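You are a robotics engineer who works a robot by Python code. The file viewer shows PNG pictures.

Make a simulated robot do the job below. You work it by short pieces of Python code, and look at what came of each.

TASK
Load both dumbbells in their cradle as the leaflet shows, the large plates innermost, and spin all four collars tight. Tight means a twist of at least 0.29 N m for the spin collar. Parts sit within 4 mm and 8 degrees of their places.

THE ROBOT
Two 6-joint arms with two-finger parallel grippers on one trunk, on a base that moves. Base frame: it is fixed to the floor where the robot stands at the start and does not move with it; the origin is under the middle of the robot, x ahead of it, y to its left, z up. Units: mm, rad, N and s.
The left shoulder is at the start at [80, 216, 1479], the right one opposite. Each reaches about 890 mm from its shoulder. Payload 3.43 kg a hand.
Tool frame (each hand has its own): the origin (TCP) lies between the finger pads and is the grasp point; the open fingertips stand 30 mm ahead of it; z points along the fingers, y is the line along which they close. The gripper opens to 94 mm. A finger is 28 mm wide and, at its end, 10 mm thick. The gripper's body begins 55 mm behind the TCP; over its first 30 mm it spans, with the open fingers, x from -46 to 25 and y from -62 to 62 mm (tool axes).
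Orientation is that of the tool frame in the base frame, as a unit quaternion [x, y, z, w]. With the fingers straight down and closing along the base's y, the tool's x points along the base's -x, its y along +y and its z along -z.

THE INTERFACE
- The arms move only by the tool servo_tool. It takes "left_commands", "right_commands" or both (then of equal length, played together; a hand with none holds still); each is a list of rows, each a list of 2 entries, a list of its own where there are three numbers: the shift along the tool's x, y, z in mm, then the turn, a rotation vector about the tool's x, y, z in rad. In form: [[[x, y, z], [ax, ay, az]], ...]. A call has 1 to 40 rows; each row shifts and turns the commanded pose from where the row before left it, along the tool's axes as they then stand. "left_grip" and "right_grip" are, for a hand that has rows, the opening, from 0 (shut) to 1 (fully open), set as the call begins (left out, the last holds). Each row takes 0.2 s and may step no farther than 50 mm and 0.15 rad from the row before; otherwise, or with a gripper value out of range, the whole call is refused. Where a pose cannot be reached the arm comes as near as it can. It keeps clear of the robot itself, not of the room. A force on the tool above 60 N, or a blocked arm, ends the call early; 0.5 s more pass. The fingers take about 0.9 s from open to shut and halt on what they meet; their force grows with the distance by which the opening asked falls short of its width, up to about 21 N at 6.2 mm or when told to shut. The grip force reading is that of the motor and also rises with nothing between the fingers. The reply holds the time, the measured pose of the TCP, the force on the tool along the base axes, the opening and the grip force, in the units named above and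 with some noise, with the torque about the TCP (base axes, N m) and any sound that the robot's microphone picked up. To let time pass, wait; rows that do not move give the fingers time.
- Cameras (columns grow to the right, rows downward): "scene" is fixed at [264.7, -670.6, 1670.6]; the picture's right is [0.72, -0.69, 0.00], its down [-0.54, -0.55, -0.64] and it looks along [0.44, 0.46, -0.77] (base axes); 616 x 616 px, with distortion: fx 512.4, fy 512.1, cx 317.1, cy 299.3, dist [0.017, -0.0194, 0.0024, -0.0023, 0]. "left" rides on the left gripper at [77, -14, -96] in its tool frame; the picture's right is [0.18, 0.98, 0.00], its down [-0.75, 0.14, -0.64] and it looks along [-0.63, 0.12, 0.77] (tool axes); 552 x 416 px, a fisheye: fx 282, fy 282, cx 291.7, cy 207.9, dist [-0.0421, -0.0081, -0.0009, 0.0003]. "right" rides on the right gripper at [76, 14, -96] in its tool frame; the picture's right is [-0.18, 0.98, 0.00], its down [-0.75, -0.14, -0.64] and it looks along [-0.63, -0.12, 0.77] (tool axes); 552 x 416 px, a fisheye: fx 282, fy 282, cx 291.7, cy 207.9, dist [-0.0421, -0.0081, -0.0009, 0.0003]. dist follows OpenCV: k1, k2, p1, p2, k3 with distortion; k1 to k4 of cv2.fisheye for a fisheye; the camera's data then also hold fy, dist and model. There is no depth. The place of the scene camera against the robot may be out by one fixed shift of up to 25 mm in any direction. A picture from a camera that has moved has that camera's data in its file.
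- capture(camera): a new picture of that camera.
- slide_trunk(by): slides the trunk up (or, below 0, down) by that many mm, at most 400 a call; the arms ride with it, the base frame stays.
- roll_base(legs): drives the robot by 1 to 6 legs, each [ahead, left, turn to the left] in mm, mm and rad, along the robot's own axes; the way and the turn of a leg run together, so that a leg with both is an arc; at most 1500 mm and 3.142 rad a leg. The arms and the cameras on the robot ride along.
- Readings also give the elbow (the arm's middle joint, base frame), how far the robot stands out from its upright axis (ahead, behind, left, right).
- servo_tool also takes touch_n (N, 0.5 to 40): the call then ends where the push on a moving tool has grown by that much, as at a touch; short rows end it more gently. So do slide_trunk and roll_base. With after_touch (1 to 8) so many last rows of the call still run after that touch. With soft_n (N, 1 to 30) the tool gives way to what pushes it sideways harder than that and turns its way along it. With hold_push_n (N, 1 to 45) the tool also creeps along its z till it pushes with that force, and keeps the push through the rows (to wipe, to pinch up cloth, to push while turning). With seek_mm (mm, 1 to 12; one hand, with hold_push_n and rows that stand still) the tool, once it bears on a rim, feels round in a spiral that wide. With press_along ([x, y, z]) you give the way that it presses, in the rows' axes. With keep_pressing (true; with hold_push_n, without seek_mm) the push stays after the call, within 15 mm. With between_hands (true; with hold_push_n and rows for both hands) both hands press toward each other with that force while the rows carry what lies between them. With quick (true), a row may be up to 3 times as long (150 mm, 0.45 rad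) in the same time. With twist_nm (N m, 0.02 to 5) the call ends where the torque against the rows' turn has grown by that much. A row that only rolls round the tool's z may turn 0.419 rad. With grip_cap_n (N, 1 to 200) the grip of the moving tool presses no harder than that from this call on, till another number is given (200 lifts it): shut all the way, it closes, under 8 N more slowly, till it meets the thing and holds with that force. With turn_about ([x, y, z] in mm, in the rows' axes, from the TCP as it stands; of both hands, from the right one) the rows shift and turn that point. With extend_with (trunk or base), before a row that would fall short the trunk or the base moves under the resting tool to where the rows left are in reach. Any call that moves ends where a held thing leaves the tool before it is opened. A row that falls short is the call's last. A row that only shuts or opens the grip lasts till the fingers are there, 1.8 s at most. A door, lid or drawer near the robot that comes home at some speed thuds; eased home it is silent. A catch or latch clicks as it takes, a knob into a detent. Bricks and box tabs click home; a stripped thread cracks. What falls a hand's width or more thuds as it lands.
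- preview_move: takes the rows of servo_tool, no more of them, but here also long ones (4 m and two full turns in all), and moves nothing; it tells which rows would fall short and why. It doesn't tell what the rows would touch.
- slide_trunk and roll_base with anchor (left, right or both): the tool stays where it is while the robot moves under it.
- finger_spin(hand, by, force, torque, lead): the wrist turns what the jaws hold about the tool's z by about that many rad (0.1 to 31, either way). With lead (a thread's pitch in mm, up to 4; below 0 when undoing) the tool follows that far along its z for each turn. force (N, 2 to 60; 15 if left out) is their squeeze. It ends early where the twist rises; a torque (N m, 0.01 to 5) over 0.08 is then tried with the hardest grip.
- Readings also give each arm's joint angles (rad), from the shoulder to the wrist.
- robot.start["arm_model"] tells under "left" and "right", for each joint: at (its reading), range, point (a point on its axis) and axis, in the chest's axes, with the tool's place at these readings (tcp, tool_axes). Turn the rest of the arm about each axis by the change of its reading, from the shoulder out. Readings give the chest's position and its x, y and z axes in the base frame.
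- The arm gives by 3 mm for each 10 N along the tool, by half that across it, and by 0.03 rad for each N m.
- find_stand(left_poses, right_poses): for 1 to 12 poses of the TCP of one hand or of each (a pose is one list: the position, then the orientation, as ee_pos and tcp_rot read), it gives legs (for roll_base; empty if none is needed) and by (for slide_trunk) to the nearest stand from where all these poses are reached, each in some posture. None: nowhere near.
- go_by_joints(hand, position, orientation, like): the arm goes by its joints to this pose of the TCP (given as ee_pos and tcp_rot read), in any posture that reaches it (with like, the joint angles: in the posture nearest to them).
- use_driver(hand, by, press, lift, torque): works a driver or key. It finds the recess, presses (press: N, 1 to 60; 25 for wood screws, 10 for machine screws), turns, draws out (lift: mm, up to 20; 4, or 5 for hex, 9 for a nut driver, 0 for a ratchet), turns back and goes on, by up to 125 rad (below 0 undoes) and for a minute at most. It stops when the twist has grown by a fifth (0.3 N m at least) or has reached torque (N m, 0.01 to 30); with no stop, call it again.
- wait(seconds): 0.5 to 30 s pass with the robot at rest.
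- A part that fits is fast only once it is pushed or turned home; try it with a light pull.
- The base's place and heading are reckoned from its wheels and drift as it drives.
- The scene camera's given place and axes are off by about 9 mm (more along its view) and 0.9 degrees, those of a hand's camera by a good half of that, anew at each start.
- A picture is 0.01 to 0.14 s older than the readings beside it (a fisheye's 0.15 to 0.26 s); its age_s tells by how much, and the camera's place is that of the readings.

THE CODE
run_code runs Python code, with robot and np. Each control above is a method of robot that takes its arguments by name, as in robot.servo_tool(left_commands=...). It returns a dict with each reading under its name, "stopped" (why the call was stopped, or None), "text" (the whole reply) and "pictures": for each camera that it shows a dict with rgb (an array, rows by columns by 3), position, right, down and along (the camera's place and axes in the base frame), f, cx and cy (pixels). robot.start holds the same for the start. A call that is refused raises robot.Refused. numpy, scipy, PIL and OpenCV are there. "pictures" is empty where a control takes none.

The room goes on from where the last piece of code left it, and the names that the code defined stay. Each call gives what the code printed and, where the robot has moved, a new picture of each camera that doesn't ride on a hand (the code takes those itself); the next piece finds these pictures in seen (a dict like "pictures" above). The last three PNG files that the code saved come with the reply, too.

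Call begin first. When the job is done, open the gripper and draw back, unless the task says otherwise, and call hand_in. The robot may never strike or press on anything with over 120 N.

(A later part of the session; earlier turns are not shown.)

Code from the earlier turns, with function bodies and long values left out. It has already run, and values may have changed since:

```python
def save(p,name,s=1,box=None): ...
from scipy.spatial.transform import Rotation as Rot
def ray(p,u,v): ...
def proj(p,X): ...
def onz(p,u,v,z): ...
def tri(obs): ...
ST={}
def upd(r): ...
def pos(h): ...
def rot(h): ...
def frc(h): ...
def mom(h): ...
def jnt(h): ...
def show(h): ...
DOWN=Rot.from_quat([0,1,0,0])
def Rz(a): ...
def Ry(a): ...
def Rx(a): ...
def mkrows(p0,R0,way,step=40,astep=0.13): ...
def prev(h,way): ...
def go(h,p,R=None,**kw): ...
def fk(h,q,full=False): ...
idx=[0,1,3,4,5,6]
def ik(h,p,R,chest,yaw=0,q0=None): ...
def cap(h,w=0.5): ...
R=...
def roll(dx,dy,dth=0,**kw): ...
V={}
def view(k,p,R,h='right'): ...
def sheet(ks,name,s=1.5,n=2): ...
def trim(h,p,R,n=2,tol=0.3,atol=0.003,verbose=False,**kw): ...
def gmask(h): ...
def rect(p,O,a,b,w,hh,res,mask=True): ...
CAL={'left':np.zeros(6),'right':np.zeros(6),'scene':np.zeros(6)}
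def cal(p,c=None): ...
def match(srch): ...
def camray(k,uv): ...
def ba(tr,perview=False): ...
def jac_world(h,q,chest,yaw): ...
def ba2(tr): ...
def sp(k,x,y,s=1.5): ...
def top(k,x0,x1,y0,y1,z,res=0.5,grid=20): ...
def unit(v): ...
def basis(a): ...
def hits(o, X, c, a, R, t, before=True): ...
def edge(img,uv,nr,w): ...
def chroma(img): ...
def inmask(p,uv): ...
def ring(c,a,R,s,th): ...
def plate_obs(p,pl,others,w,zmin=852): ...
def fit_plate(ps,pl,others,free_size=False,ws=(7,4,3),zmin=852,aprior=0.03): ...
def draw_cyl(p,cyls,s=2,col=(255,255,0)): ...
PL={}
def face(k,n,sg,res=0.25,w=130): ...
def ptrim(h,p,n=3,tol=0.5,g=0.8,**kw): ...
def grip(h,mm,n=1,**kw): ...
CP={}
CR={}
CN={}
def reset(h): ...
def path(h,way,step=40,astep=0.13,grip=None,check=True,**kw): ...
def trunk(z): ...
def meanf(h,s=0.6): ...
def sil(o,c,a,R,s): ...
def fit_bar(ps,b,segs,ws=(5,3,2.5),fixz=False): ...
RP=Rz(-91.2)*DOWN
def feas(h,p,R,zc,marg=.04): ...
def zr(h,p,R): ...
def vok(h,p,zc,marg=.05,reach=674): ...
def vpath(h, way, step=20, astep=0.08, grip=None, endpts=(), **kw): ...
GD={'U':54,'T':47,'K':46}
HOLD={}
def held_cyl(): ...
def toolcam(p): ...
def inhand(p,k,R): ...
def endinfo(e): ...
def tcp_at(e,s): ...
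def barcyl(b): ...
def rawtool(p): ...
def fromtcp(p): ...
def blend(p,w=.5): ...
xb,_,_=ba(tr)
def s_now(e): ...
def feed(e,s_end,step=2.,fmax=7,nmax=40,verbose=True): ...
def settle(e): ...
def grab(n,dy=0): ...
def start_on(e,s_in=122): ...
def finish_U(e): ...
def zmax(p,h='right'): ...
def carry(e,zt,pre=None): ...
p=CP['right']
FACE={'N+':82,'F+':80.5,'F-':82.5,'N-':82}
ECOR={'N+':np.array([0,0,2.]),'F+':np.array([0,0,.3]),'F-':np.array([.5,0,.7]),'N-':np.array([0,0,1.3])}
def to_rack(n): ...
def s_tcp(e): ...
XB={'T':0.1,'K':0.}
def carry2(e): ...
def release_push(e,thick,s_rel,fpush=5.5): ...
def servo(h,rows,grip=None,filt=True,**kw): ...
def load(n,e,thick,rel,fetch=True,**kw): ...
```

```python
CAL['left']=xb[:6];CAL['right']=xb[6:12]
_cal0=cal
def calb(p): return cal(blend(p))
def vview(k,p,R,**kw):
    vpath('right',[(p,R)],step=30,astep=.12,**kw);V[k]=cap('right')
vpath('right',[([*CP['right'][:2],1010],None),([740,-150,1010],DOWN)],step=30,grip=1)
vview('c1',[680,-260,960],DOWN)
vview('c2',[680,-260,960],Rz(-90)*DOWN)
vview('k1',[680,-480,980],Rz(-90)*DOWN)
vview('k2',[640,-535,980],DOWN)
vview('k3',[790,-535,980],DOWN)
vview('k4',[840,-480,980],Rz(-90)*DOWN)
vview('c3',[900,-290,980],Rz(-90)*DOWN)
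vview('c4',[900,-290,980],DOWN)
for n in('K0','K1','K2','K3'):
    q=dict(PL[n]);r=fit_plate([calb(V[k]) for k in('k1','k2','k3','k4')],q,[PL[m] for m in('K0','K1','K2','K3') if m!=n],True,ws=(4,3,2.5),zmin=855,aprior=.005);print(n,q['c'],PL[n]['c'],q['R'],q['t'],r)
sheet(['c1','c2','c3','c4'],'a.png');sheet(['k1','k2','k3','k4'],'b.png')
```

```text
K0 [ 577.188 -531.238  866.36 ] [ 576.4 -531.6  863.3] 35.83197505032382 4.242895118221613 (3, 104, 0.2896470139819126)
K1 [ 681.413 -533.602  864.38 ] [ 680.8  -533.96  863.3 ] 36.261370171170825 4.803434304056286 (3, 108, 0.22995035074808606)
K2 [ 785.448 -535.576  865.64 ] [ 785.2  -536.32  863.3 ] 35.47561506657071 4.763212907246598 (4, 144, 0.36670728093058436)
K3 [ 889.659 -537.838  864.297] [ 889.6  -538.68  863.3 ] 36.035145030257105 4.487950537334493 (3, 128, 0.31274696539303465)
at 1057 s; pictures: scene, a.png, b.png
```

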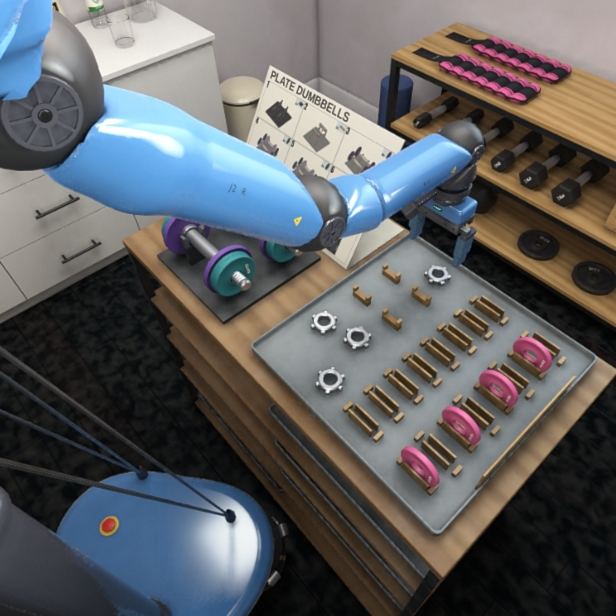

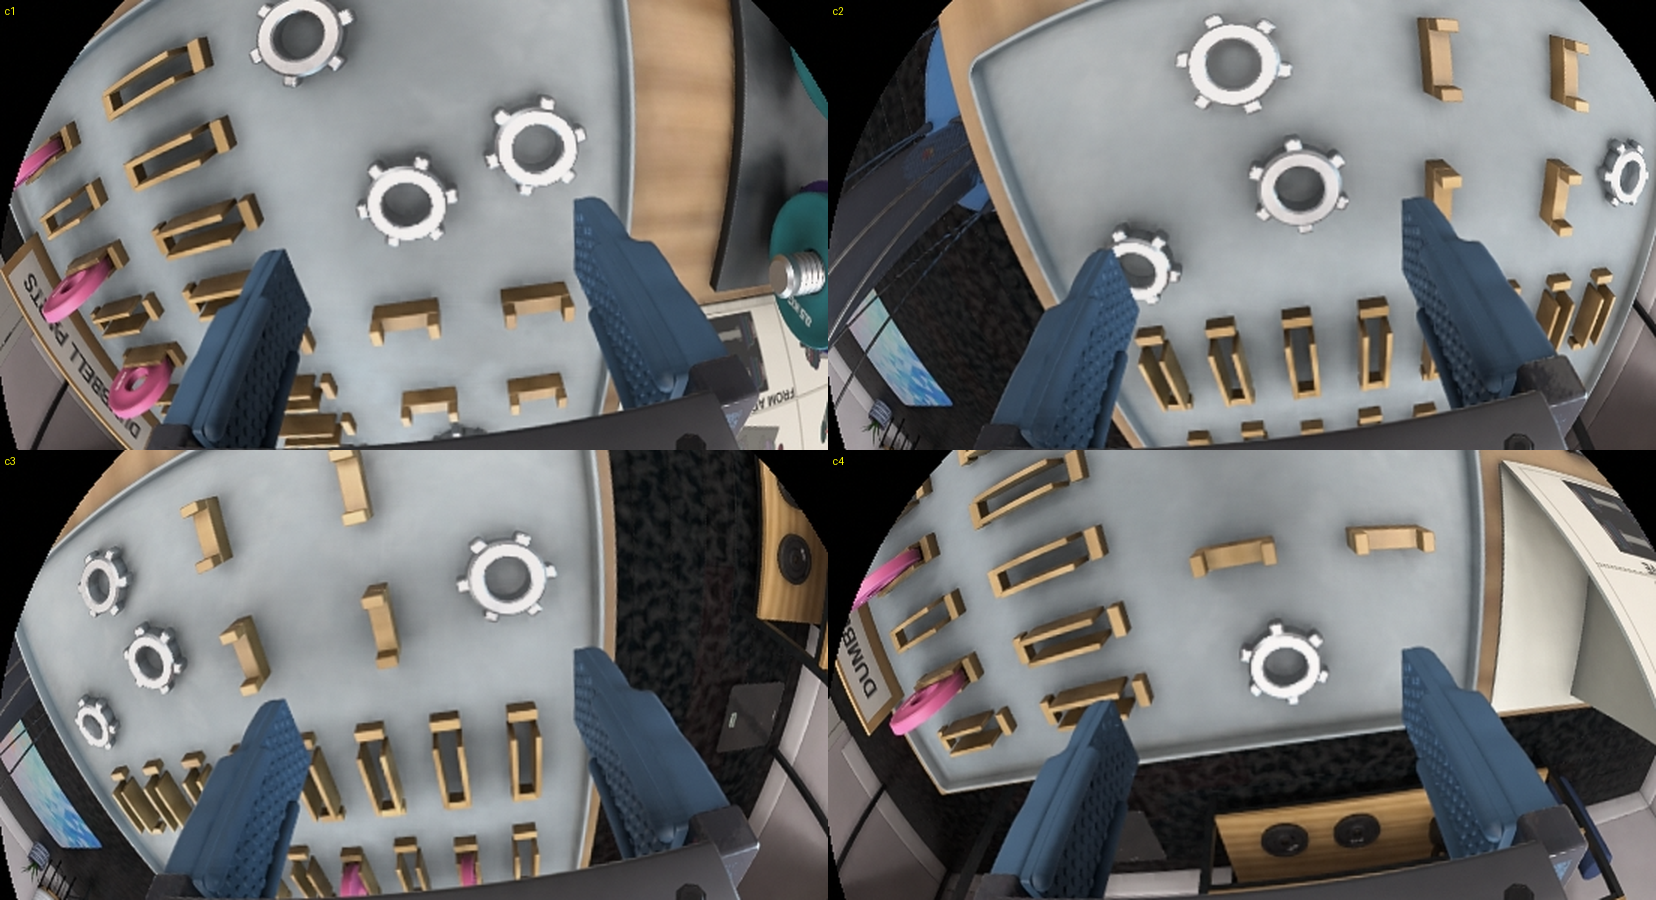

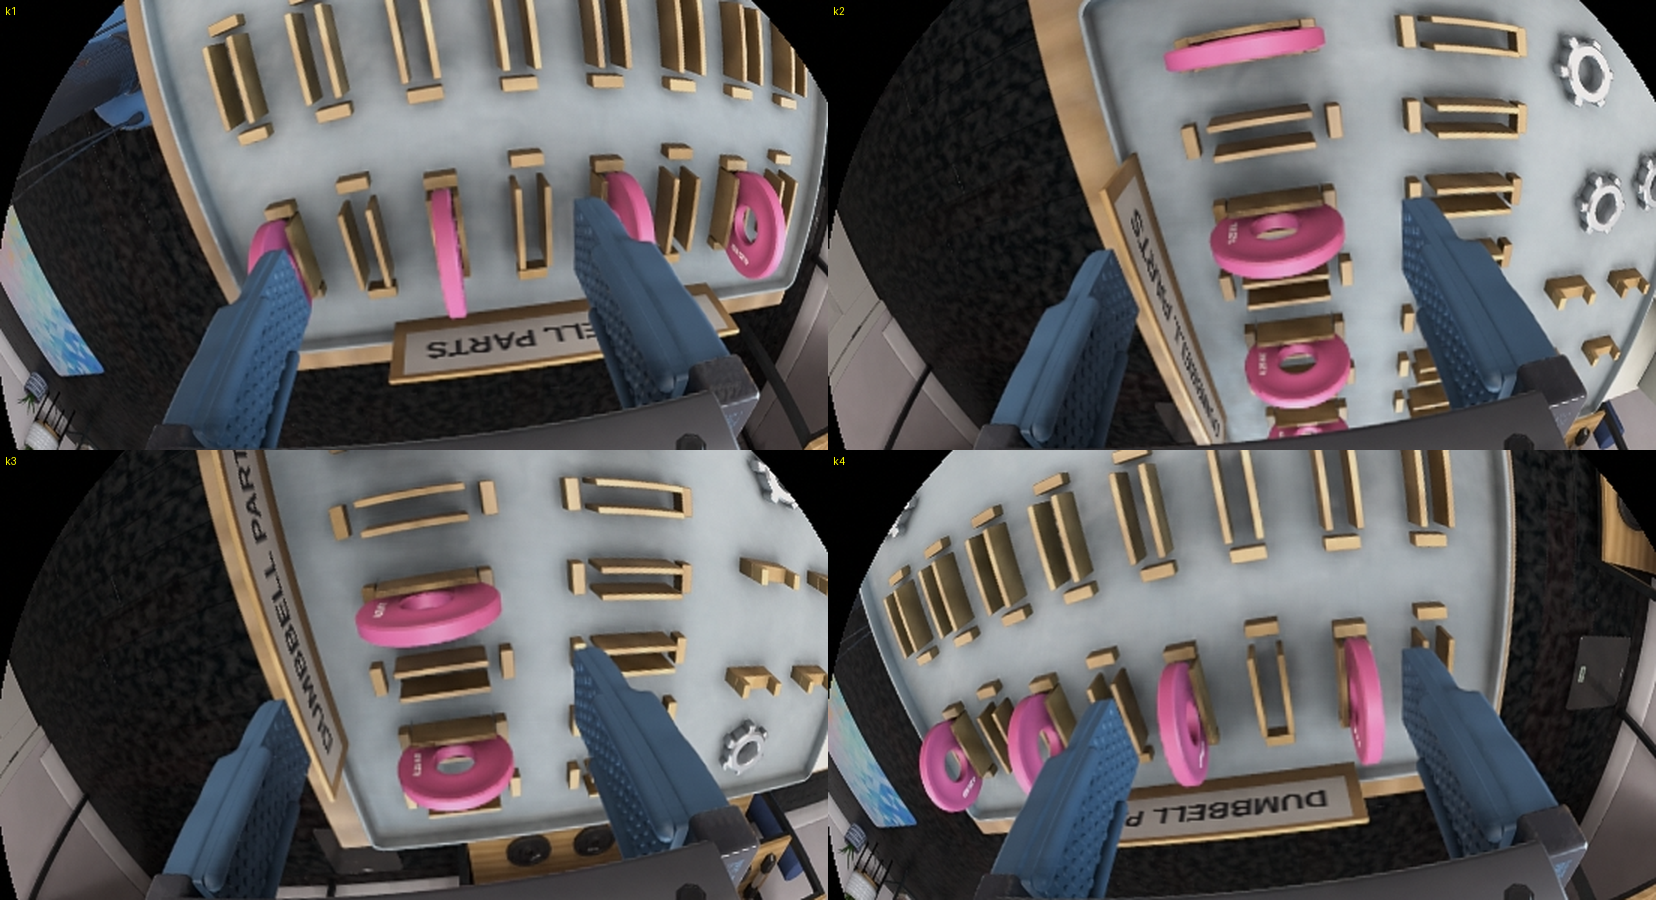

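```python
for i in range(4):
    q=PL[f'K{i}'];q['c']=q['c']+[.4,.4,.7];q['R']=36.;q['t']=4.7
GD['K']=49.5
ECOR={'N+':np.array([-.3,0,1.2]),'F+':np.array([0,0,-.1]),'F-':np.array([.4,0,.5]),'N-':np.array([0,0,0.])}
def carry2(e):
    HOLD['cor']=ECOR[e].copy();xn=HOLD['ih']['x_near']+XB[HOLD['k']]
    if abs(xn-HOLD['off'][0])<2.5: HOLD['off'][0]=(HOLD['off'][0]+xn)/2
    else: raise RuntimeError('in-hand place differs')
    c,a,RE=endinfo(e);t=tcp_at(e,137.5+8+10);p=CP['right']
    way=[([*p[:2],995],RP),([max(p[0],690),-320,1005],RP)]
    if e[1]=='+':
        way+=[([800,-170,1040],RE),([800,-70,1060],RE),([795,-10,1066],RE)]
        if e[0]=='N': way+=[([700,105,1064],RE),([670,t[1]+3,1062],RE),([t[0],t[1]+3,1020],RE)]
        else: way+=[([760,110,1066],RE),([t[0],t[1]+3,1066],RE)]
        way+=[(t,RE)]
    else: way+=[([max(660,(t[0]+min(p[0],800))/2),-190,995],RE),([t[0],-120,975],RE),(t,RE)]
    vpath('right',way,endpts=[tcp_at(e,100),tcp_at(e,100)+[0,0,45]]);show('right')
    V['x']=cap('right');ih=inhand(V['x'],HOLD['k'],HOLD['R']);print(ih['x_near'],s_now(e))
    assert abs(ih['x_near']-HOLD['ih']['x_near'])<1.2
def to_rack(n):
    q=PL[n];c=q['c'];p=CP['right'];g=GD[q['k']];way=[]
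    zt=1010
    way.append(([*p[:2],zt],None))
    if p[1]>40: way.append(([730,40,zt],DOWN))
    xm=float(np.clip(c[0],680,800))
    if p[1]>-150: way+=[([xm,-150,zt],DOWN)]
    way+=[([xm,-330,zt],RP),([*c[:2],985],RP),([*c[:2],965],RP)]
    vpath('right',way,step=30,astep=.12,grip=32/94,endpts=[c+[0,0,g],c+[0,0,g+38]]);show('right')
    CN['right']=2
    for d in(1.5,-1.5,0): go('right',[c[0],c[1]+d,965],RP,check=False)
    V['w']=cap('right')
to_rack('K3');grab('K3')
save(draw_cyl(toolcam(HOLD['pic1']),[held_cyl()],3)[:900,400:1300],'b.png')
carry2('F+')
```

```text
t=1065.7 right p [ 890.6 -537.1  963.8] z [-0.    -0.003 -1.   ] y [ 1.    -0.023  0.   ] F [ 0.2  0.2 -0.6] M [-0.02  0.01  0.01] gap 31.5 gf 0.1 stop None
t=1072.6 right p [ 889.4 -538.1  914. ] z [ 0.006  0.003 -1.   ] y [ 1.    -0.025  0.006] F [-1.4  0.   0. ] M [-0.04  0.05  0.02] gap 9.6 gf 21.0 stop None
F [-0.3   0.26 -0.26] off [-0.07   0.193 49.802]
lifted F [ 0.15  0.1  -2.34] [0.01 0.03 0.03] 9.6
{'x_bis': np.float64(-1.53), 'x_near': np.float64(1.0), 'free': array([ 3.16, 41.  ]), 'Rz': np.float64(38.46)}
t=1095.2 right p [742.1 218.6 950.2] z [ 0.002 -0.    -1.   ] y [0.018 1.    0.   ] F [ 0.6  0.6 -1.8] M [ 0.    0.   -0.02] gap 9.6 gf 20.6 stop None
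1.02 (np.float64(153.0), array([-0.1, -1.8]))
at 1096 s; pictures: scene, b.png
```

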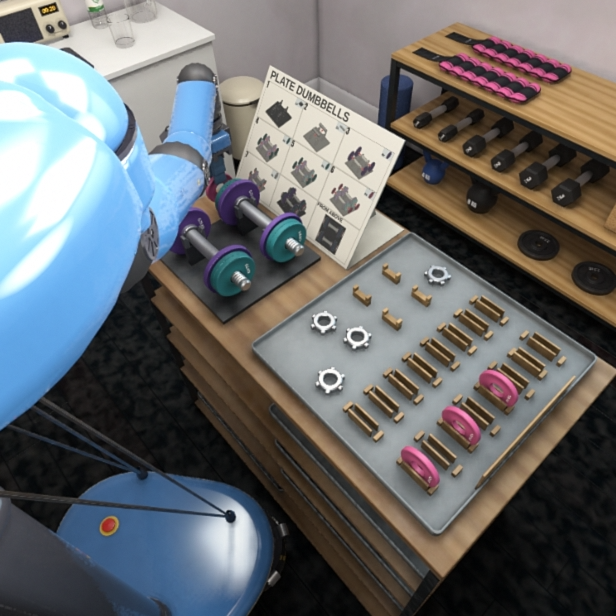

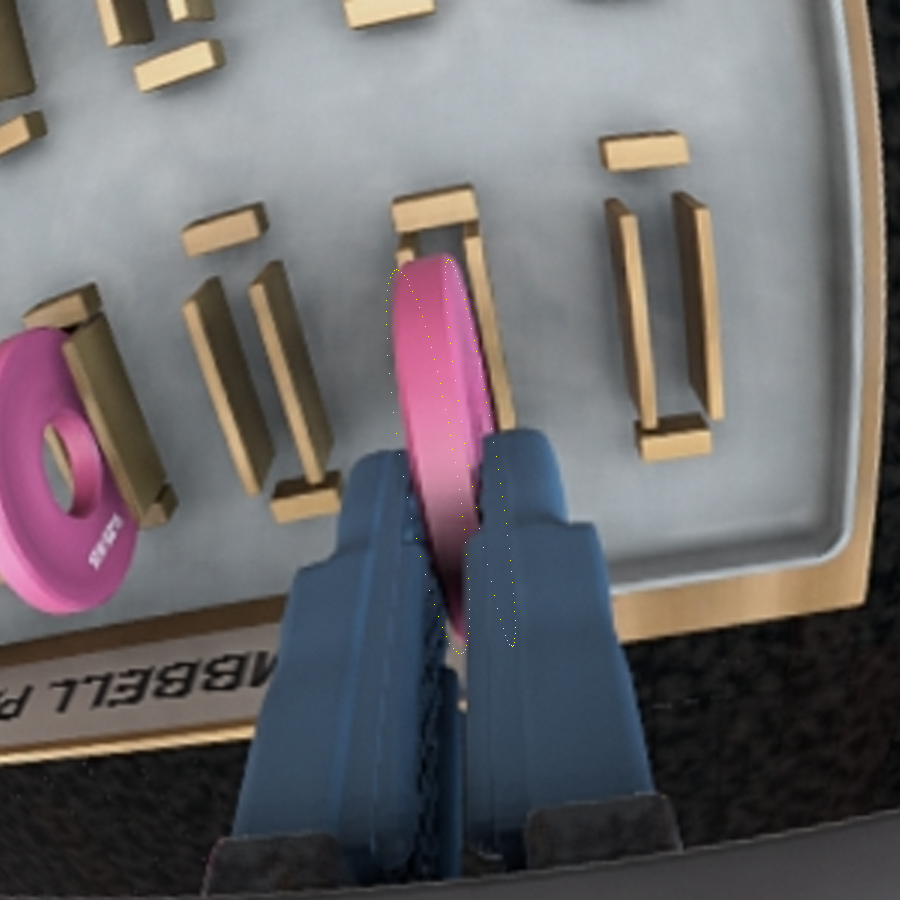

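```python
load('K3','F+',9.6,23.5,fetch=False)
```

```text
(np.float64(151.1), array([-0.2,  0.2]))
STOPPED stopped in row 11 (right hand): the force on the tool changed by as much as was asked; the commanded pose now lies on the row's line, as far along as the tool got
139.7 [ 1.5 -0.7] Fa 2.2 [-0.5  2.1]
138.9 [-1.2  0.5] Fa 3.9 [-0.5  2.4]
137.2 [0.9 0.9] Fa 4.0 [-0.6  1.6]
134.9 [1.2 1.5] Fa -0.8 [-1.2  1.3]
133.3 [-0.6  1.6] Fa 0.2 [0. 1.]
131.9 [0.5 1.1] Fa -0.2 [-0.7  0.4]
128.9 [0.9 1. ] Fa -0.3 [-0.1  0.2]
125.7 [-0.2  3. ] Fa -0.0 [0.2 0.1]
on True [-0.651  0.     2.808]
True (np.float64(125.8), array([-0.3,  2.9])) [-0.651  0.     2.808]
settled (np.float64(127.4), array([-0.6,  1.2])) [0.53 0.77 0.52]
t=1112.3 right p [742.6 191.9 951.8] z [-0.004 -0.006 -1.   ] y [ 0.028  1.    -0.006] F [ 0.8  0.7 -0.8] M [0.   0.01 0.  ] gap 19.3 gf 0.1 stop None
push 133.6945274853395 130.99429703706062 [-0.32  0.41  0.19]
home: face 111.2 expected 111.49429703706062 F [-0.62  8.14  0.24]
{'N+': 102.72586559898127, 'F+': 111.3442485901804, 'F-': 104.14156819112006, 'N-': 102.93762700686355}
at 1131 s; pictures: scene, a.png
```

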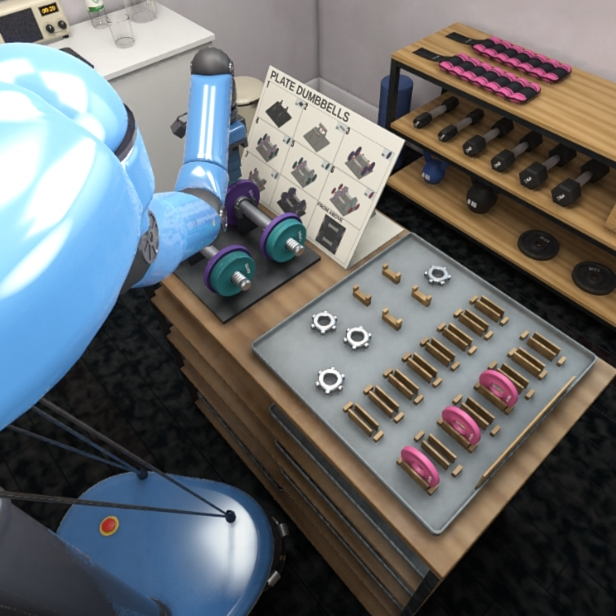

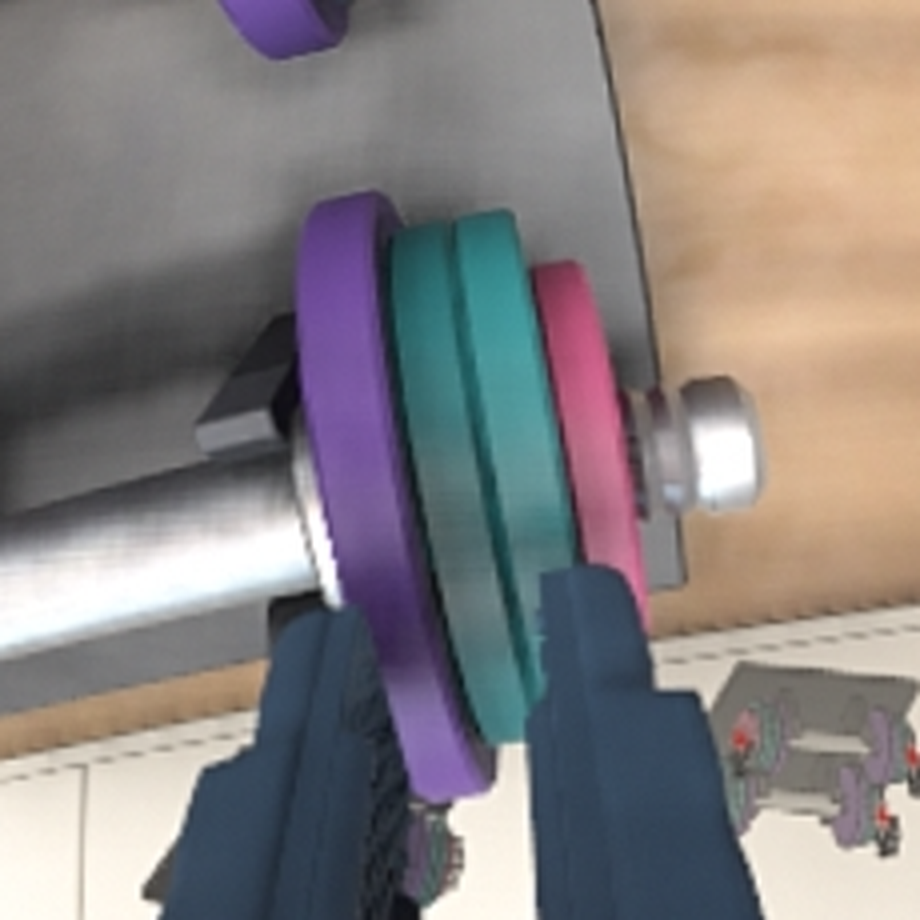

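```python
for i in range(3): PL[f'K{i}']['c'][2]=862.2;PL[f'K{i}']['R']=36.5
load('K2','N+',9.6,23.5);save(V['afterN+'],'b.png',4,(170,0,400,230))
load('K0','N-',9.6,23.5)
```

```text
t=1141.0 right p [ 782.8 -534.5  967.8] z [ 0.003  0.003 -1.   ] y [ 1.    -0.023  0.003] F [ 0.5 -0.8 -0.7] M [ 0.05 -0.04  0.  ] gap 32.4 gf 0.0 stop None
t=1147.7 right p [ 785.8 -534.8  911.7] z [ 0.001  0.001 -1.   ] y [ 1.    -0.02   0.001] F [ 0.4 -0.3 -0.5] M [0.   0.01 0.01] gap 9.4 gf 20.8 stop None
F [ 0.03 -0.09 -0.01] off [-0.747 -0.143 49.474]
lifted F [ 0.03 -0.28 -1.82] [ 0.02  0.06 -0.05] 9.4
{'x_bis': np.float64(-1.06), 'x_near': np.float64(-0.29), 'free': array([ 0.39, 46.75]), 'Rz': np.float64(37.24)}
t=1164.6 right p [599.5 222.5 953.2] z [-0.006  0.002 -1.   ] y [0.022 1.    0.002] F [ 0.4 -0.4 -2.6] M [-0.02 -0.03  0.01] gap 9.4 gf 20.8 stop None
-0.37 (np.float64(156.4), array([-3.1,  1.9]))
(np.float64(151.1), array([0.2, 1.2]))
127.6 [-0.1  1.6] Fa 0.3 [0.9 0.5]
on True [-0.3  0.   1.2]
True (np.float64(126.0), array([-0.6,  0.5])) [-0.3  0.   1.2]
settled (np.float64(125.9), array([-0.5,  0.2])) [ 0.25 -0.14 -0.4 ]
t=1176.6 right p [600.5 193.8 949.9] z [-0.004  0.    -1.   ] y [ 0.022  1.    -0.   ] F [-1.2  0.6  0.3] M [ 0.03  0.01 -0.01] gap 19.6 gf 0.0 stop None
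push 135.16564331427688 131.82586559898127 [-0.41  0.82  0.7 ]
home: face 112.8 expected 112.32586559898127 F [-0.33  5.58  0.7 ]
{'N+': 112.5850172154656, 'F+': 111.3442485901804, 'F-': 104.14156819112006, 'N-': 102.93762700686355}
t=1202.4 right p [ 579.7 -529.1  966.2] z [-0.001 -0.004 -1.   ] y [ 1.    -0.02  -0.001] F [ 0.4 -0.4  0.5] M [-0.01 -0.01 -0.02] gap 32.6 gf 0.0 stop None
t=1208.9 right p [ 577.4 -532.2  912. ] z [ 0.001  0.004 -1.   ] y [ 1.    -0.02   0.001] F [ 0.8 -0.3 -0.3] M [ 0.01 -0.07 -0.01] gap 9.1 gf 21.3 stop None
F [1.06 0.17 0.  ] off [ 0.419 -0.406 49.714]
lifted F [ 0.38 -0.21 -2.77] [0.02 0.01 0.01] 9.1
{'x_bis': np.float64(1.87), 'x_near': np.float64(-1.07), 'free': array([-4.05, 61.38]), 'Rz': np.float64(33.65)}
t=1220.7 right p [594.6 -87.1 950.7] z [-0.    -0.006 -1.   ] y [ 0.026  1.    -0.006] F [ 0.1 -0.1 -2.9] M [0.02 0.02 0.02] gap 9.1 gf 21.2 stop None
-1.19 (np.float64(153.8), array([-0.2, -1.1]))
(np.float64(149.6), array([-0.3, -0.5]))
STOPPED stopped in row 9 (right hand): the force on the tool changed by as much as was asked; the commanded pose now lies on the row's line, as far along as the tool got
139.1 [-0.6  0.4] Fa -1.0 [-0.3  0.6]
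138.3 [-1.3  0.4] Fa 1.3 [-2.2  1. ]
134.8 [-0.1  0.5] Fa -0.3 [0.2 0.3]
134.5 [-1.7  0.5] Fa 0.1 [ 0.3 -0.1]
131.9 [-0.7 -0.1] Fa 0.3 [-0.3 -0.1]
130.0 [0.1 1.5] Fa 0.0 [-0.1 -0.3]
127.4 [-0.8  1.5] Fa 0.3 [ 0.1 -0.1]
on True [-0.756  0.     0.546]
True (np.float64(123.8), array([-1.2,  1.3])) [-0.756  0.     0.546]
settled (np.float64(123.8), array([-1.1,  0.9])) [-0.43 -0.07  0.08]
t=1237.9 right p [594.1 -57.9 951.6] z [ 0.004 -0.    -1.   ] y [0.028 1.    0.   ] F [ 0.2  0.6 -0.7] M [ 0.   -0.02  0.01] gap 19.3 gf 0.0 stop None
push 136.86289304689586 132.03762700686354 [-0.22 -0.7   0.72]
home: face 112.3 expected 112.53762700686354 F [ 0.7  -6.24  1.7 ]
{'N+': 112.5850172154656, 'F+': 111.3442485901804, 'F-': 104.14156819112006, 'N-': 112.41474531766622}
at 1257 s; pictures: scene, b.png, a.png
```

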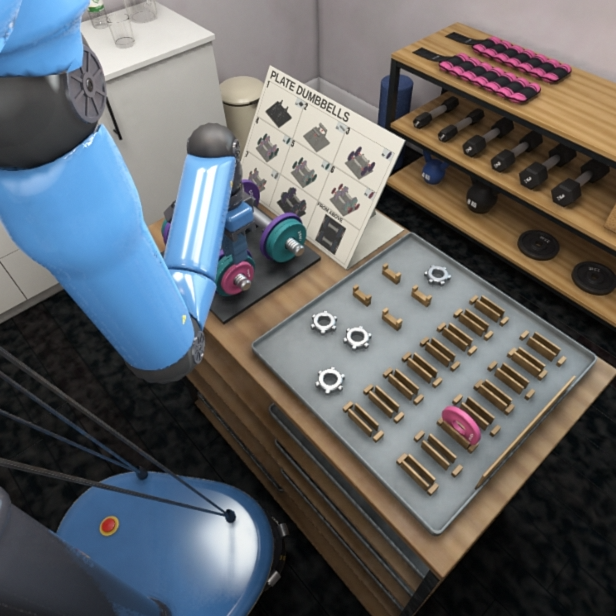

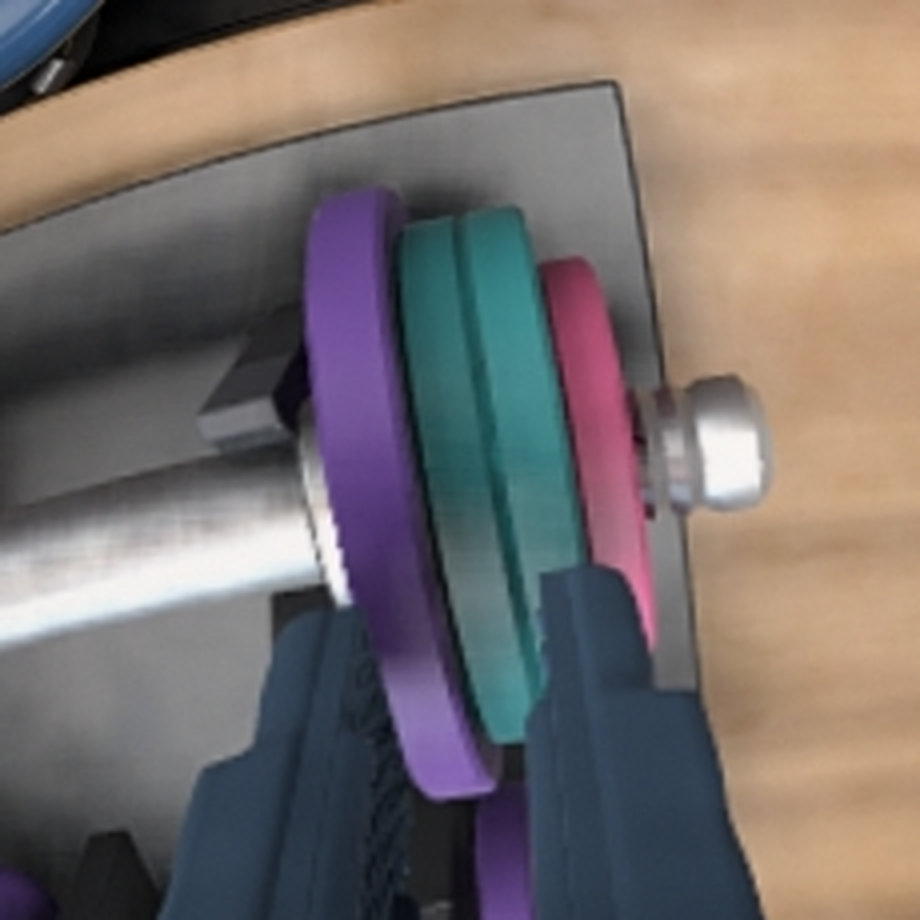

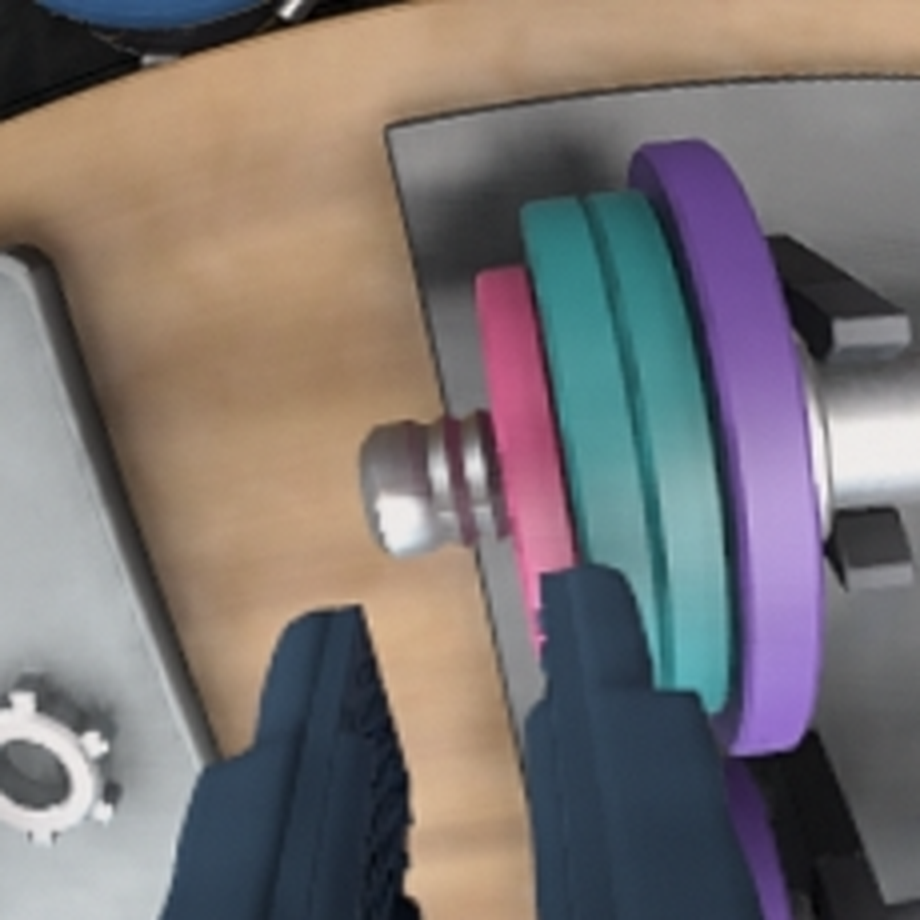

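```python
load('K1','F-',9.4,23.5)
def topb(k,*a,**kw): return top(blend(V[k]),*a,**kw)
save(np.vstack([np.hstack([topb('c1',560,750,-360,-170,z,.35,10),topb('c2',560,750,-360,-170,z,.35,10),np.pad(np.vstack([topb('c3',890,985,-325,-230,z,.35,10),topb('c4',890,985,-325,-230,z,.35,10)]),((0,0),(0,0),(0,0)))]) for z in(838,)]),'b.png')
def sp(k,x,y,s=1.5): return (calb(V[k]),((x%828)+.5)/s-.5,((y%450)+.5)/s-.5)
print(tri([sp('c1',540,146),sp('c2',1234,63),sp('c3',100,584)]),tri([sp('c1',407,203),sp('c2',1301,188),sp('c3',151,661)]),tri([sp('c3',506,579),sp('c4',1285,666),sp('c2',1629,176)]))
```

```text
t=1263.0 right p [ 679.5 -534.7  966.4] z [ 0.001  0.004 -1.   ] y [ 1.    -0.017  0.001] F [-0.4  0.2  0.1] M [ 0.01  0.   -0.01] gap 32.1 gf 0.1 stop None
t=1270.4 right p [ 681.2 -534.   911. ] z [ 0.  0. -1.] y [ 1.    -0.023  0.   ] F [1.5 0.2 1. ] M [ 0.01 -0.02 -0.02] gap 9.4 gf 21.1 stop None
F [ 0.79  0.04 -0.17] off [ 0.101  0.048 49.013]
lifted F [ 0.12 -0.52 -2.18] [-0.04  0.   -0.01] 9.4
{'x_bis': np.float64(-1.06), 'x_near': np.float64(-0.55), 'free': array([-0.08, 47.16]), 'Rz': np.float64(37.0)}
t=1281.1 right p [732.3 -89.6 950. ] z [ 0.004  0.002 -1.   ] y [0.018 1.    0.002] F [ 0.6  1.1 -1.9] M [ 0.    0.   -0.03] gap 9.4 gf 21.0 stop None
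-0.56 (np.float64(154.7), array([-0.6, -0.3]))
(np.float64(149.3), array([2.6, 0.7]))
130.1 [0.9 2. ] Fa 0.1 [-0.9 -0.3]
on True [0.4 0.  0.5]
True (np.float64(127.1), array([ 0.9, -1. ])) [0.084 0.    0.5  ]
settled (np.float64(127.1), array([ 0.7, -1.4])) [-0.82 -0.41 -0.34]
t=1293.8 right p [735.2 -60.4 950.1] z [ 0.  0. -1.] y [0.02 1.   0.  ] F [-0.2  0.9 -0.4] M [-0.01  0.   -0.01] gap 19.7 gf 0.1 stop None
push 136.60978086358838 133.04156819112006 [-0.15 -0.97  0.22]
home: face 114.2 expected 113.54156819112006 F [ 0.5  -6.17  1.63]
{'N+': 112.5850172154656, 'F+': 111.3442485901804, 'F-': 113.85860016132911, 'N-': 112.41474531766622}
(array([ 678.471, -203.601,  837.899]), array([1.097, 1.137, 0.38 ])) (array([ 699.636, -277.537,  837.745]), array([0.755, 0.984, 0.39 ])) (array([ 942.846, -281.813,  839.989]), array([0.418, 0.568, 0.3  ]))
at 1311 s; pictures: scene, a.png, b.png
```

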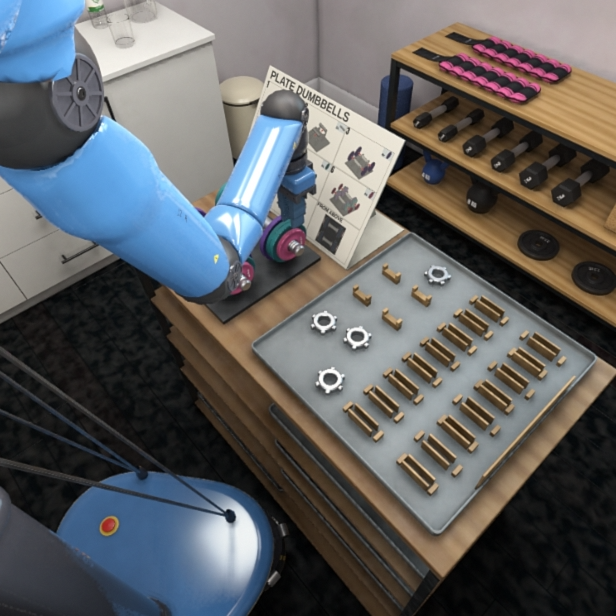

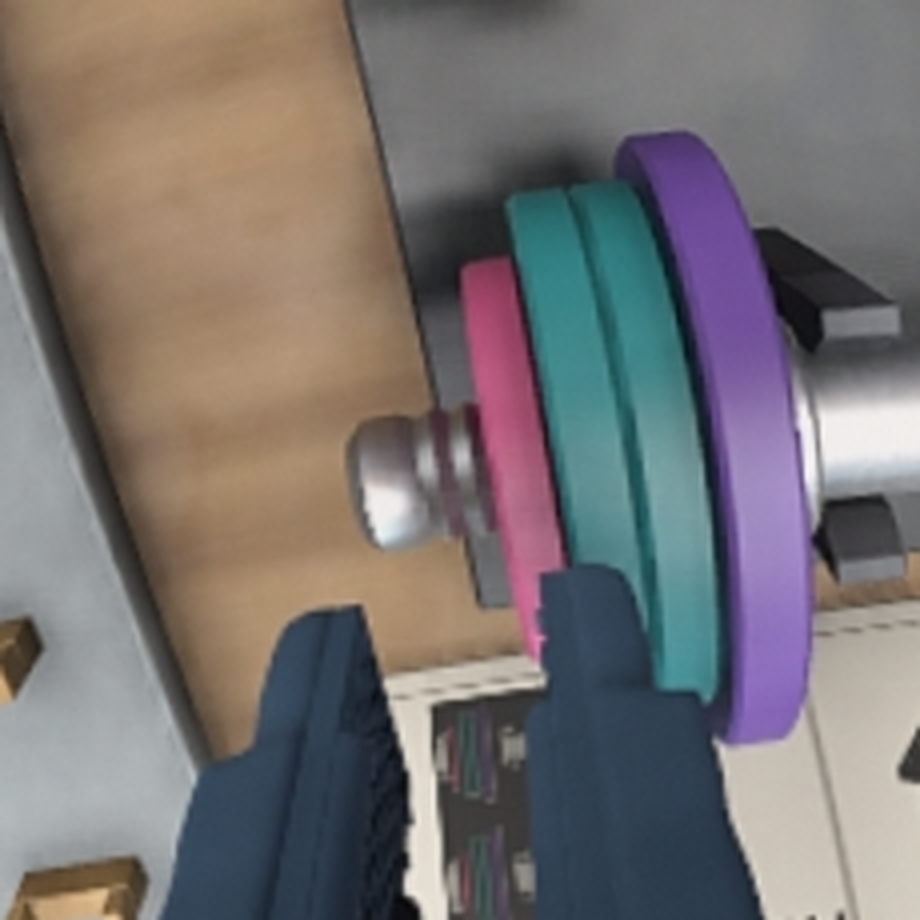

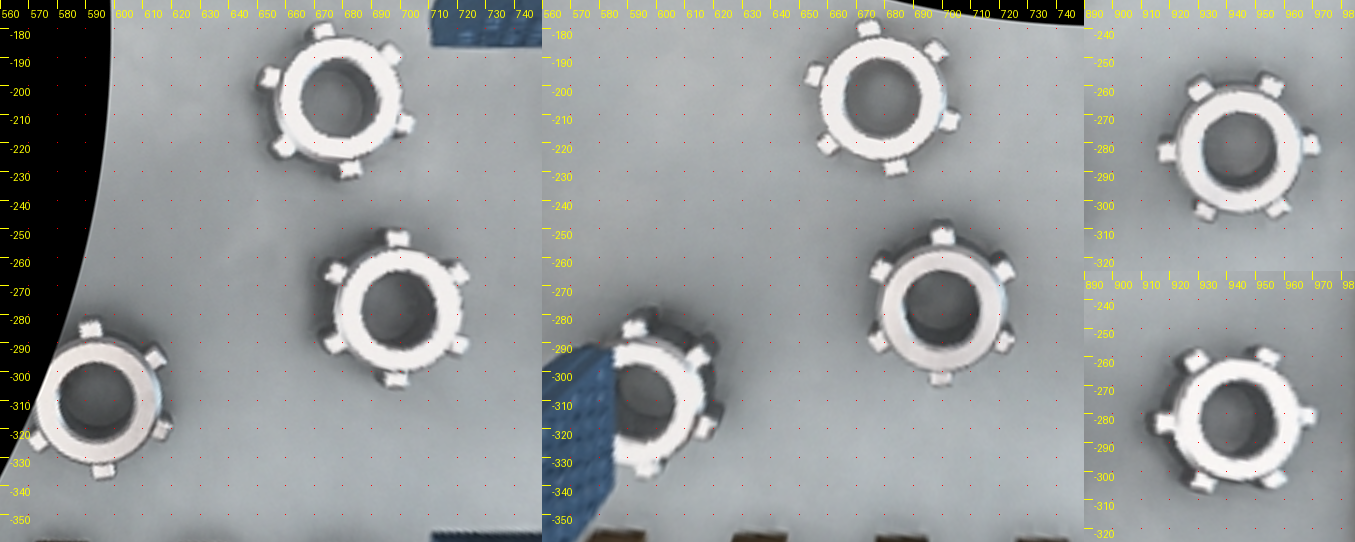

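```python
RH=Rx(90)*Rz(-90)*DOWN
def qpath(h,way,zc,q0=None,n=6):
    ch=[*ST['chest position'][:2],zc];yaw=np.degrees(ST['robot x, y, heading'][2]);q=jnt(h) if q0 is None else q0;p,Rc=way[0]
    for p1,R1 in way[1:]:
        for i in range(1,n+1):
            pp=np.array(p)+(np.array(p1)-np.array(p))*i/n;RR=Rc*Rot.from_rotvec((Rc.inv()*R1).as_rotvec()*i/n);q,e=ik(h,pp,RR,ch,yaw,q)
            if e>.5 or i==n: print(pp,q[idx].round(2),'err %.1f'%e,'elbow',(Rz(yaw).apply(fk(h,q,True)[2][3])+ch).round())
        p,Rc=p1,R1
    return q
print(ST['chest position'])
qpath('right',[(CP['right'],CR['right']),([720,-200,1010],RP),([700,-120,1060],RH),([734,-110,902],RH),([734,-79,902],RH)],1440)
qpath('right',[(CP['right'],CR['right']),([720,-200,1010],RP),([660,-120,1060],RH),([595,-110,902],RH),([595,-79,902],RH)],1480)
save(np.hstack([topb(k,700,900,-200,-140,838,.4,10) for k in('c1','c3','a')]),'a.png')
save(np.hstack([topb(k,560,760,-200,-140,838,.4,10) for k in('c1','c2','v5')]),'b.png')
```

```text
[137.2, -152.6, 1495.3]
[ 733.675  -77.97  1003.208] [ 0.2   0.31  1.71  0.   -2.01  0.74] err 1.0 elbow [ 461. -212. 1106.]
[ 730.94  -102.376 1004.567] [ 0.25  0.27  1.76  0.   -2.01  0.95] err 4.9 elbow [ 452. -223. 1100.]
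[ 728.205 -126.782 1005.925] [ 0.3   0.23  1.81  0.   -2.01  1.16] err 8.1 elbow [ 443. -234. 1096.]
[ 725.47  -151.188 1007.283] [ 0.35  0.2   1.85 -0.   -2.01  1.37] err 10.9 elbow [ 434. -243. 1092.]
[ 722.735 -175.594 1008.642] [ 0.4   0.17  1.89 -0.   -2.01  1.58] err 13.2 elbow [ 426. -251. 1089.]
[ 720. -200. 1010.] [ 0.46  0.14  1.92 -0.   -2.01  1.78] err 15.2 elbow [ 419. -258. 1087.]
[ 716.667 -186.667 1018.333] [ 0.56  0.14  1.95  0.3  -2.01  1.82] err 8.7 elbow [ 417. -267. 1086.]
[ 700. -120. 1060.] [ 0.79  0.04  1.58  1.58 -1.7   1.63] err 0.0 elbow [ 384. -282. 1080.]
[ 734. -110.  902.] [ 0.75  0.38  0.57  1.51 -1.65  0.95] err 0.0 elbow [ 499. -292. 1117.]
[734. -79. 902.] [ 0.68  0.37  0.59  1.56 -1.59  0.96] err 0.0 elbow [ 496. -279. 1115.]
[ 720. -200. 1010.] [ 0.46  0.14  1.82 -0.   -1.97  1.78] err 0.0 elbow [ 418. -258. 1127.]
[ 660. -120. 1060.] [ 0.8  -0.05  1.56  1.56 -1.72  1.51] err 0.0 elbow [ 349. -278. 1116.]
[ 595. -110.  902.] [ 0.8  -0.02  0.97  1.48 -1.69  0.94] err 0.0 elbow [ 361. -280. 1117.]
[595. -79. 902.] [ 0.69 -0.03  0.98  1.55 -1.6   0.95] err 0.0 elbow [ 359. -276. 1117.]
at 1311 s; pictures: a.png, b.png
```

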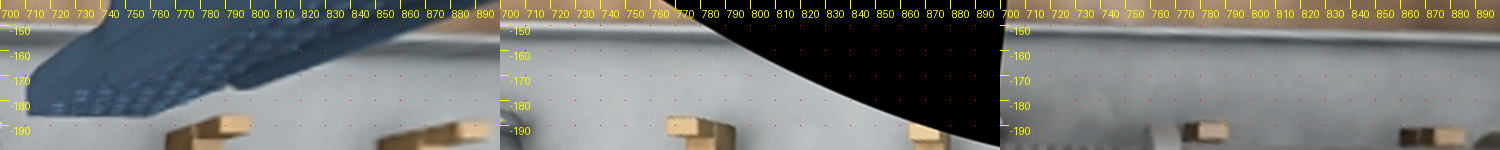

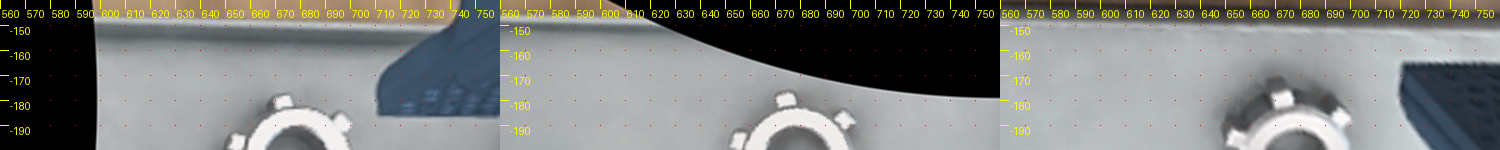

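```python
vpath('right',[([*CP['right'][:2],1010],None),([740,-200,1010],RP)],grip=58/94)
path('right',[([680,-150,1080],RH)],step=25,astep=.1);show('right')
RL=Rx(-70)*Rz(90)*DOWN
print(RL.as_matrix())
way=[([420,420,1100],Rz(90)*DOWN),([640,130,1110],RL)]
qpath('left',[(pos('left'),rot('left'))]+way,ST['chest position'][2])
reset('left');prev('left',way)
```

```text
t=1319.4 right p [ 679.7 -149.7 1079.3] z [-0.002  1.     0.002] y [1.    0.002 0.   ] F [ 0.1  0.1 -0.4] M [ 0.01  0.   -0.01] gap 58.5 gf 0.0 stop None
[[-0.    -1.     0.   ]
 [-0.342  0.    -0.94 ]
 [ 0.94  -0.    -0.342]]
[ 404.717  436.617 1088.933] [ 0.18  0.47  1.55 -0.   -2.01  0.65] err 3.0 elbow [ 201.  212. 1188.]
[ 420.  420. 1100.] [ 0.13  0.46  1.58 -0.   -2.01  0.78] err 10.1 elbow [ 206.  205. 1187.]
[ 456.667  371.667 1101.667] [ 0.08  0.49  1.48  0.19 -2.01  0.92] err 29.5 elbow [ 222.  204. 1194.]
[ 493.333  323.333 1103.333] [ 0.02  0.56  1.33  0.4  -2.01  1.06] err 36.2 elbow [ 243.  207. 1208.]
[ 530.  275. 1105.] [-0.04  0.64  1.13  0.6  -2.01  1.17] err 29.3 elbow [ 270.  210. 1228.]
[ 566.667  226.667 1106.667] [-0.1   0.73  0.93  0.77 -2.01  1.24] err 10.9 elbow [ 297.  209. 1249.]
[ 640.  130. 1110.] [-0.23  1.    0.22  1.08 -1.78  1.08] err 11.6 elbow [ 366.  201. 1332.]
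left hand would fall short: row 2, 3, 4, 5, 6 (row 2: joint 5 at its end (1 is at the shoulder); short by 27.0 mm and 0.087 rad; the last pose is in reach with the trunk moved by -50.0 mm; with extend_with the robot looks for a place from which the rows are in reach)
at 1319 s; pictures: scene
```

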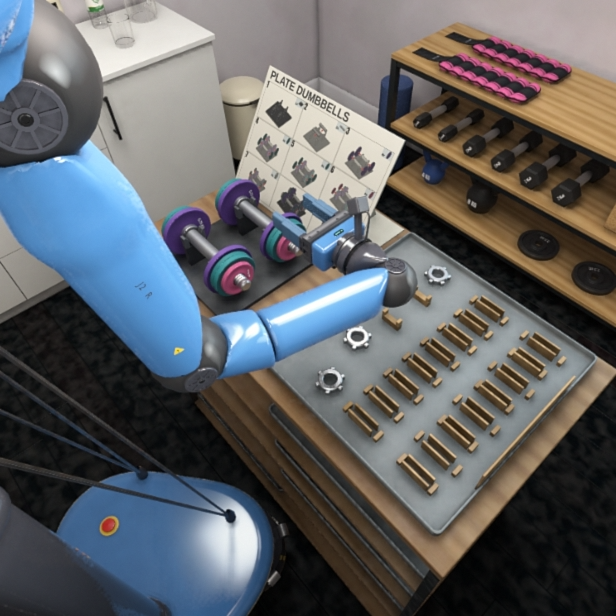

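```python
RL=Rz(-50)*Ry(-65)*DOWN
way=[([500,300,1050],Rz(0)*Ry(-30)*DOWN),([560,100,1085],Rz(-25)*Ry(-60)*DOWN),([585,-10,1085],RL)]
path('left',way,step=25,astep=.1);show('left')
go('right',[690,-150,1080],Rz(30)*RH);show('right');V['g1']=cap('left');V['g1']['rp']=(pos('right'),rot('right'))
go('right',[760,-110,1080],Rz(-50)*RH);show('right');V['g2']=cap('left');V['g2']['rp']=(pos('right'),rot('right'))
def gridim(im,res,u0,v0):
    im=im.copy()
    for u in range(int(np.ceil(u0/10))*10,int(u0+im.shape[1]*res),10):
        for v in range(int(np.ceil(v0/10))*10,int(v0+im.shape[0]*res),10):
            i,j=int((v-v0)/res),int((u-u0)/res);im[i:i+2,j:j+2]=(255,0,0) if u==0 or v==0 else ((0,255,0) if u%50==0 and v%50==0 else (255,255,0))
    return im
p,R=V['g1']['rp'];im1=gridim(rect(calb(V['g1']),p+R.apply([110,-100,-70]),R.apply([0,1,0]),R.apply([-1,0,0]),600,600,1/3,False),1/3,-100,-110)
p,R=V['g2']['rp'];im2=gridim(rect(calb(V['g2']),p+R.apply([110,0,50]),R.apply([0,0,-1]),R.apply([-1,0,0]),960,600,1/3,False),1/3,-50,-110)
save(np.hstack([im1,im2]),'a.png')
save(np.hstack([V[k]['rgb'][::-1,::-1] for k in('g1','g2')]),'b.png',1.5)
```

```text
t=1325.1 left p [ 586.   -10.4 1082.9] z [ 0.584 -0.692 -0.424] y [0.765 0.644 0.001] F [-0.8  0.   0.3] M [-0.03 -0.02  0.01] gap 93.8 gf 0.1 stop None
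Traceback (most recent call last):
  File "code67", line 5, in <module>
    go('right',[690,-150,1080],Rz(30)*RH);show('right');V['g1']=cap('left');V['g1']['rp']=(pos('right'),rot('right'))
    ~~^^^^^^^^^^^^^^^^^^^^^^^^^^^^^^^^^^^
  File "code3", line 45, in go
    def go(h,p,R=None,**kw): return path(h,[(p,R)],**kw)
                                    ~~~~^^^^^^^^^^^^^^^^
  File "code24", line 21, in path
    if not t.startswith('every row is in reach'): raise RuntimeError(t)
                                                  ^^^^^^^^^^^^^^^^^^^^^
RuntimeError: right hand would fall short: row 2, 3 (row 2: joint 5 at its end (1 is at the shoulder); short by 2.0 mm and 0.087 rad; the last pose is in reach with the trunk moved by -350.0 mm; with extend_with the robot looks for a place from which the rows are in reach)
at 1325 s; pictures: scene
```

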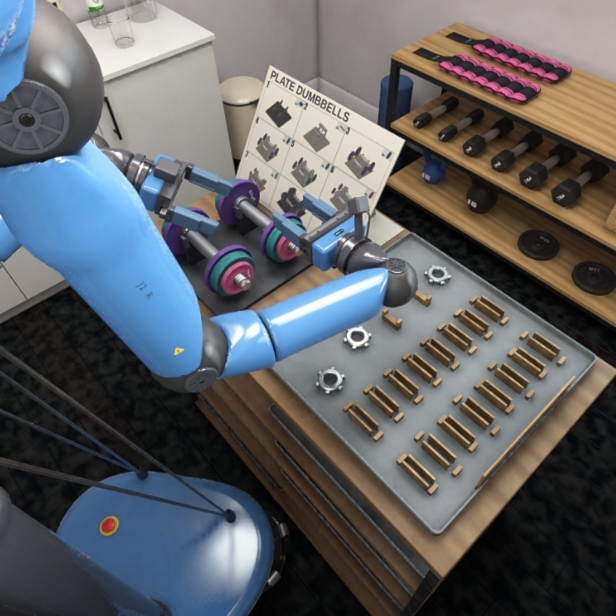

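```python
go('right',[680,-160,1080],Rz(10)*RH);show('right');V['g1']=cap('left');V['g1']['rp']=(pos('right'),rot('right'))
go('right',[770,-110,1080],Rz(-50)*RH);show('right');V['g2']=cap('left');V['g2']['rp']=(pos('right'),rot('right'))
def gridim(im,res,u0,v0):
    im=im.copy()
    for u in range(int(np.ceil(u0/10))*10,int(u0+im.shape[1]*res),10):
        for v in range(int(np.ceil(v0/10))*10,int(v0+im.shape[0]*res),10):
            i,j=int((v-v0)/res),int((u-u0)/res);im[i:i+2,j:j+2]=(255,0,0) if u==0 or v==0 else ((0,255,0) if u%50==0 and v%50==0 else (255,255,0))
    return im
p,R=V['g1']['rp'];im1=gridim(rect(calb(V['g1']),p+R.apply([110,-100,-70]),R.apply([0,1,0]),R.apply([-1,0,0]),600,600,1/3,False),1/3,-100,-110)
p,R=V['g2']['rp'];im2=gridim(rect(calb(V['g2']),p+R.apply([110,0,50]),R.apply([0,0,-1]),R.apply([-1,0,0]),960,600,1/3,False),1/3,-50,-110)
print(R.inv().apply(calb(V['g2'])['position']-p))
save(np.hstack([im1,im2]),'a.png')
save(np.hstack([V[k]['rgb'][::-1,::-1] for k in('g1','g2')]),'b.png',1.5)
```

```text
t=1326.6 right p [ 679.7 -160.4 1080.7] z [-0.172  0.985  0.001] y [ 0.985  0.172 -0.001] F [ 0.4 -0.7  0. ] M [ 0.04 -0.01  0.04] gap 58.5 gf 0.1 stop None
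t=1329.3 right p [ 769.1 -109.  1080.1] z [ 0.765  0.643 -0.006] y [ 0.643 -0.765  0.001] F [ 0.5 -0.6  1.3] M [-0.01  0.01 -0.02] gap 58.5 gf 0.0 stop None
[ -23.866 -312.586  -87.383]
at 1330 s; pictures: scene, a.png, b.png
```

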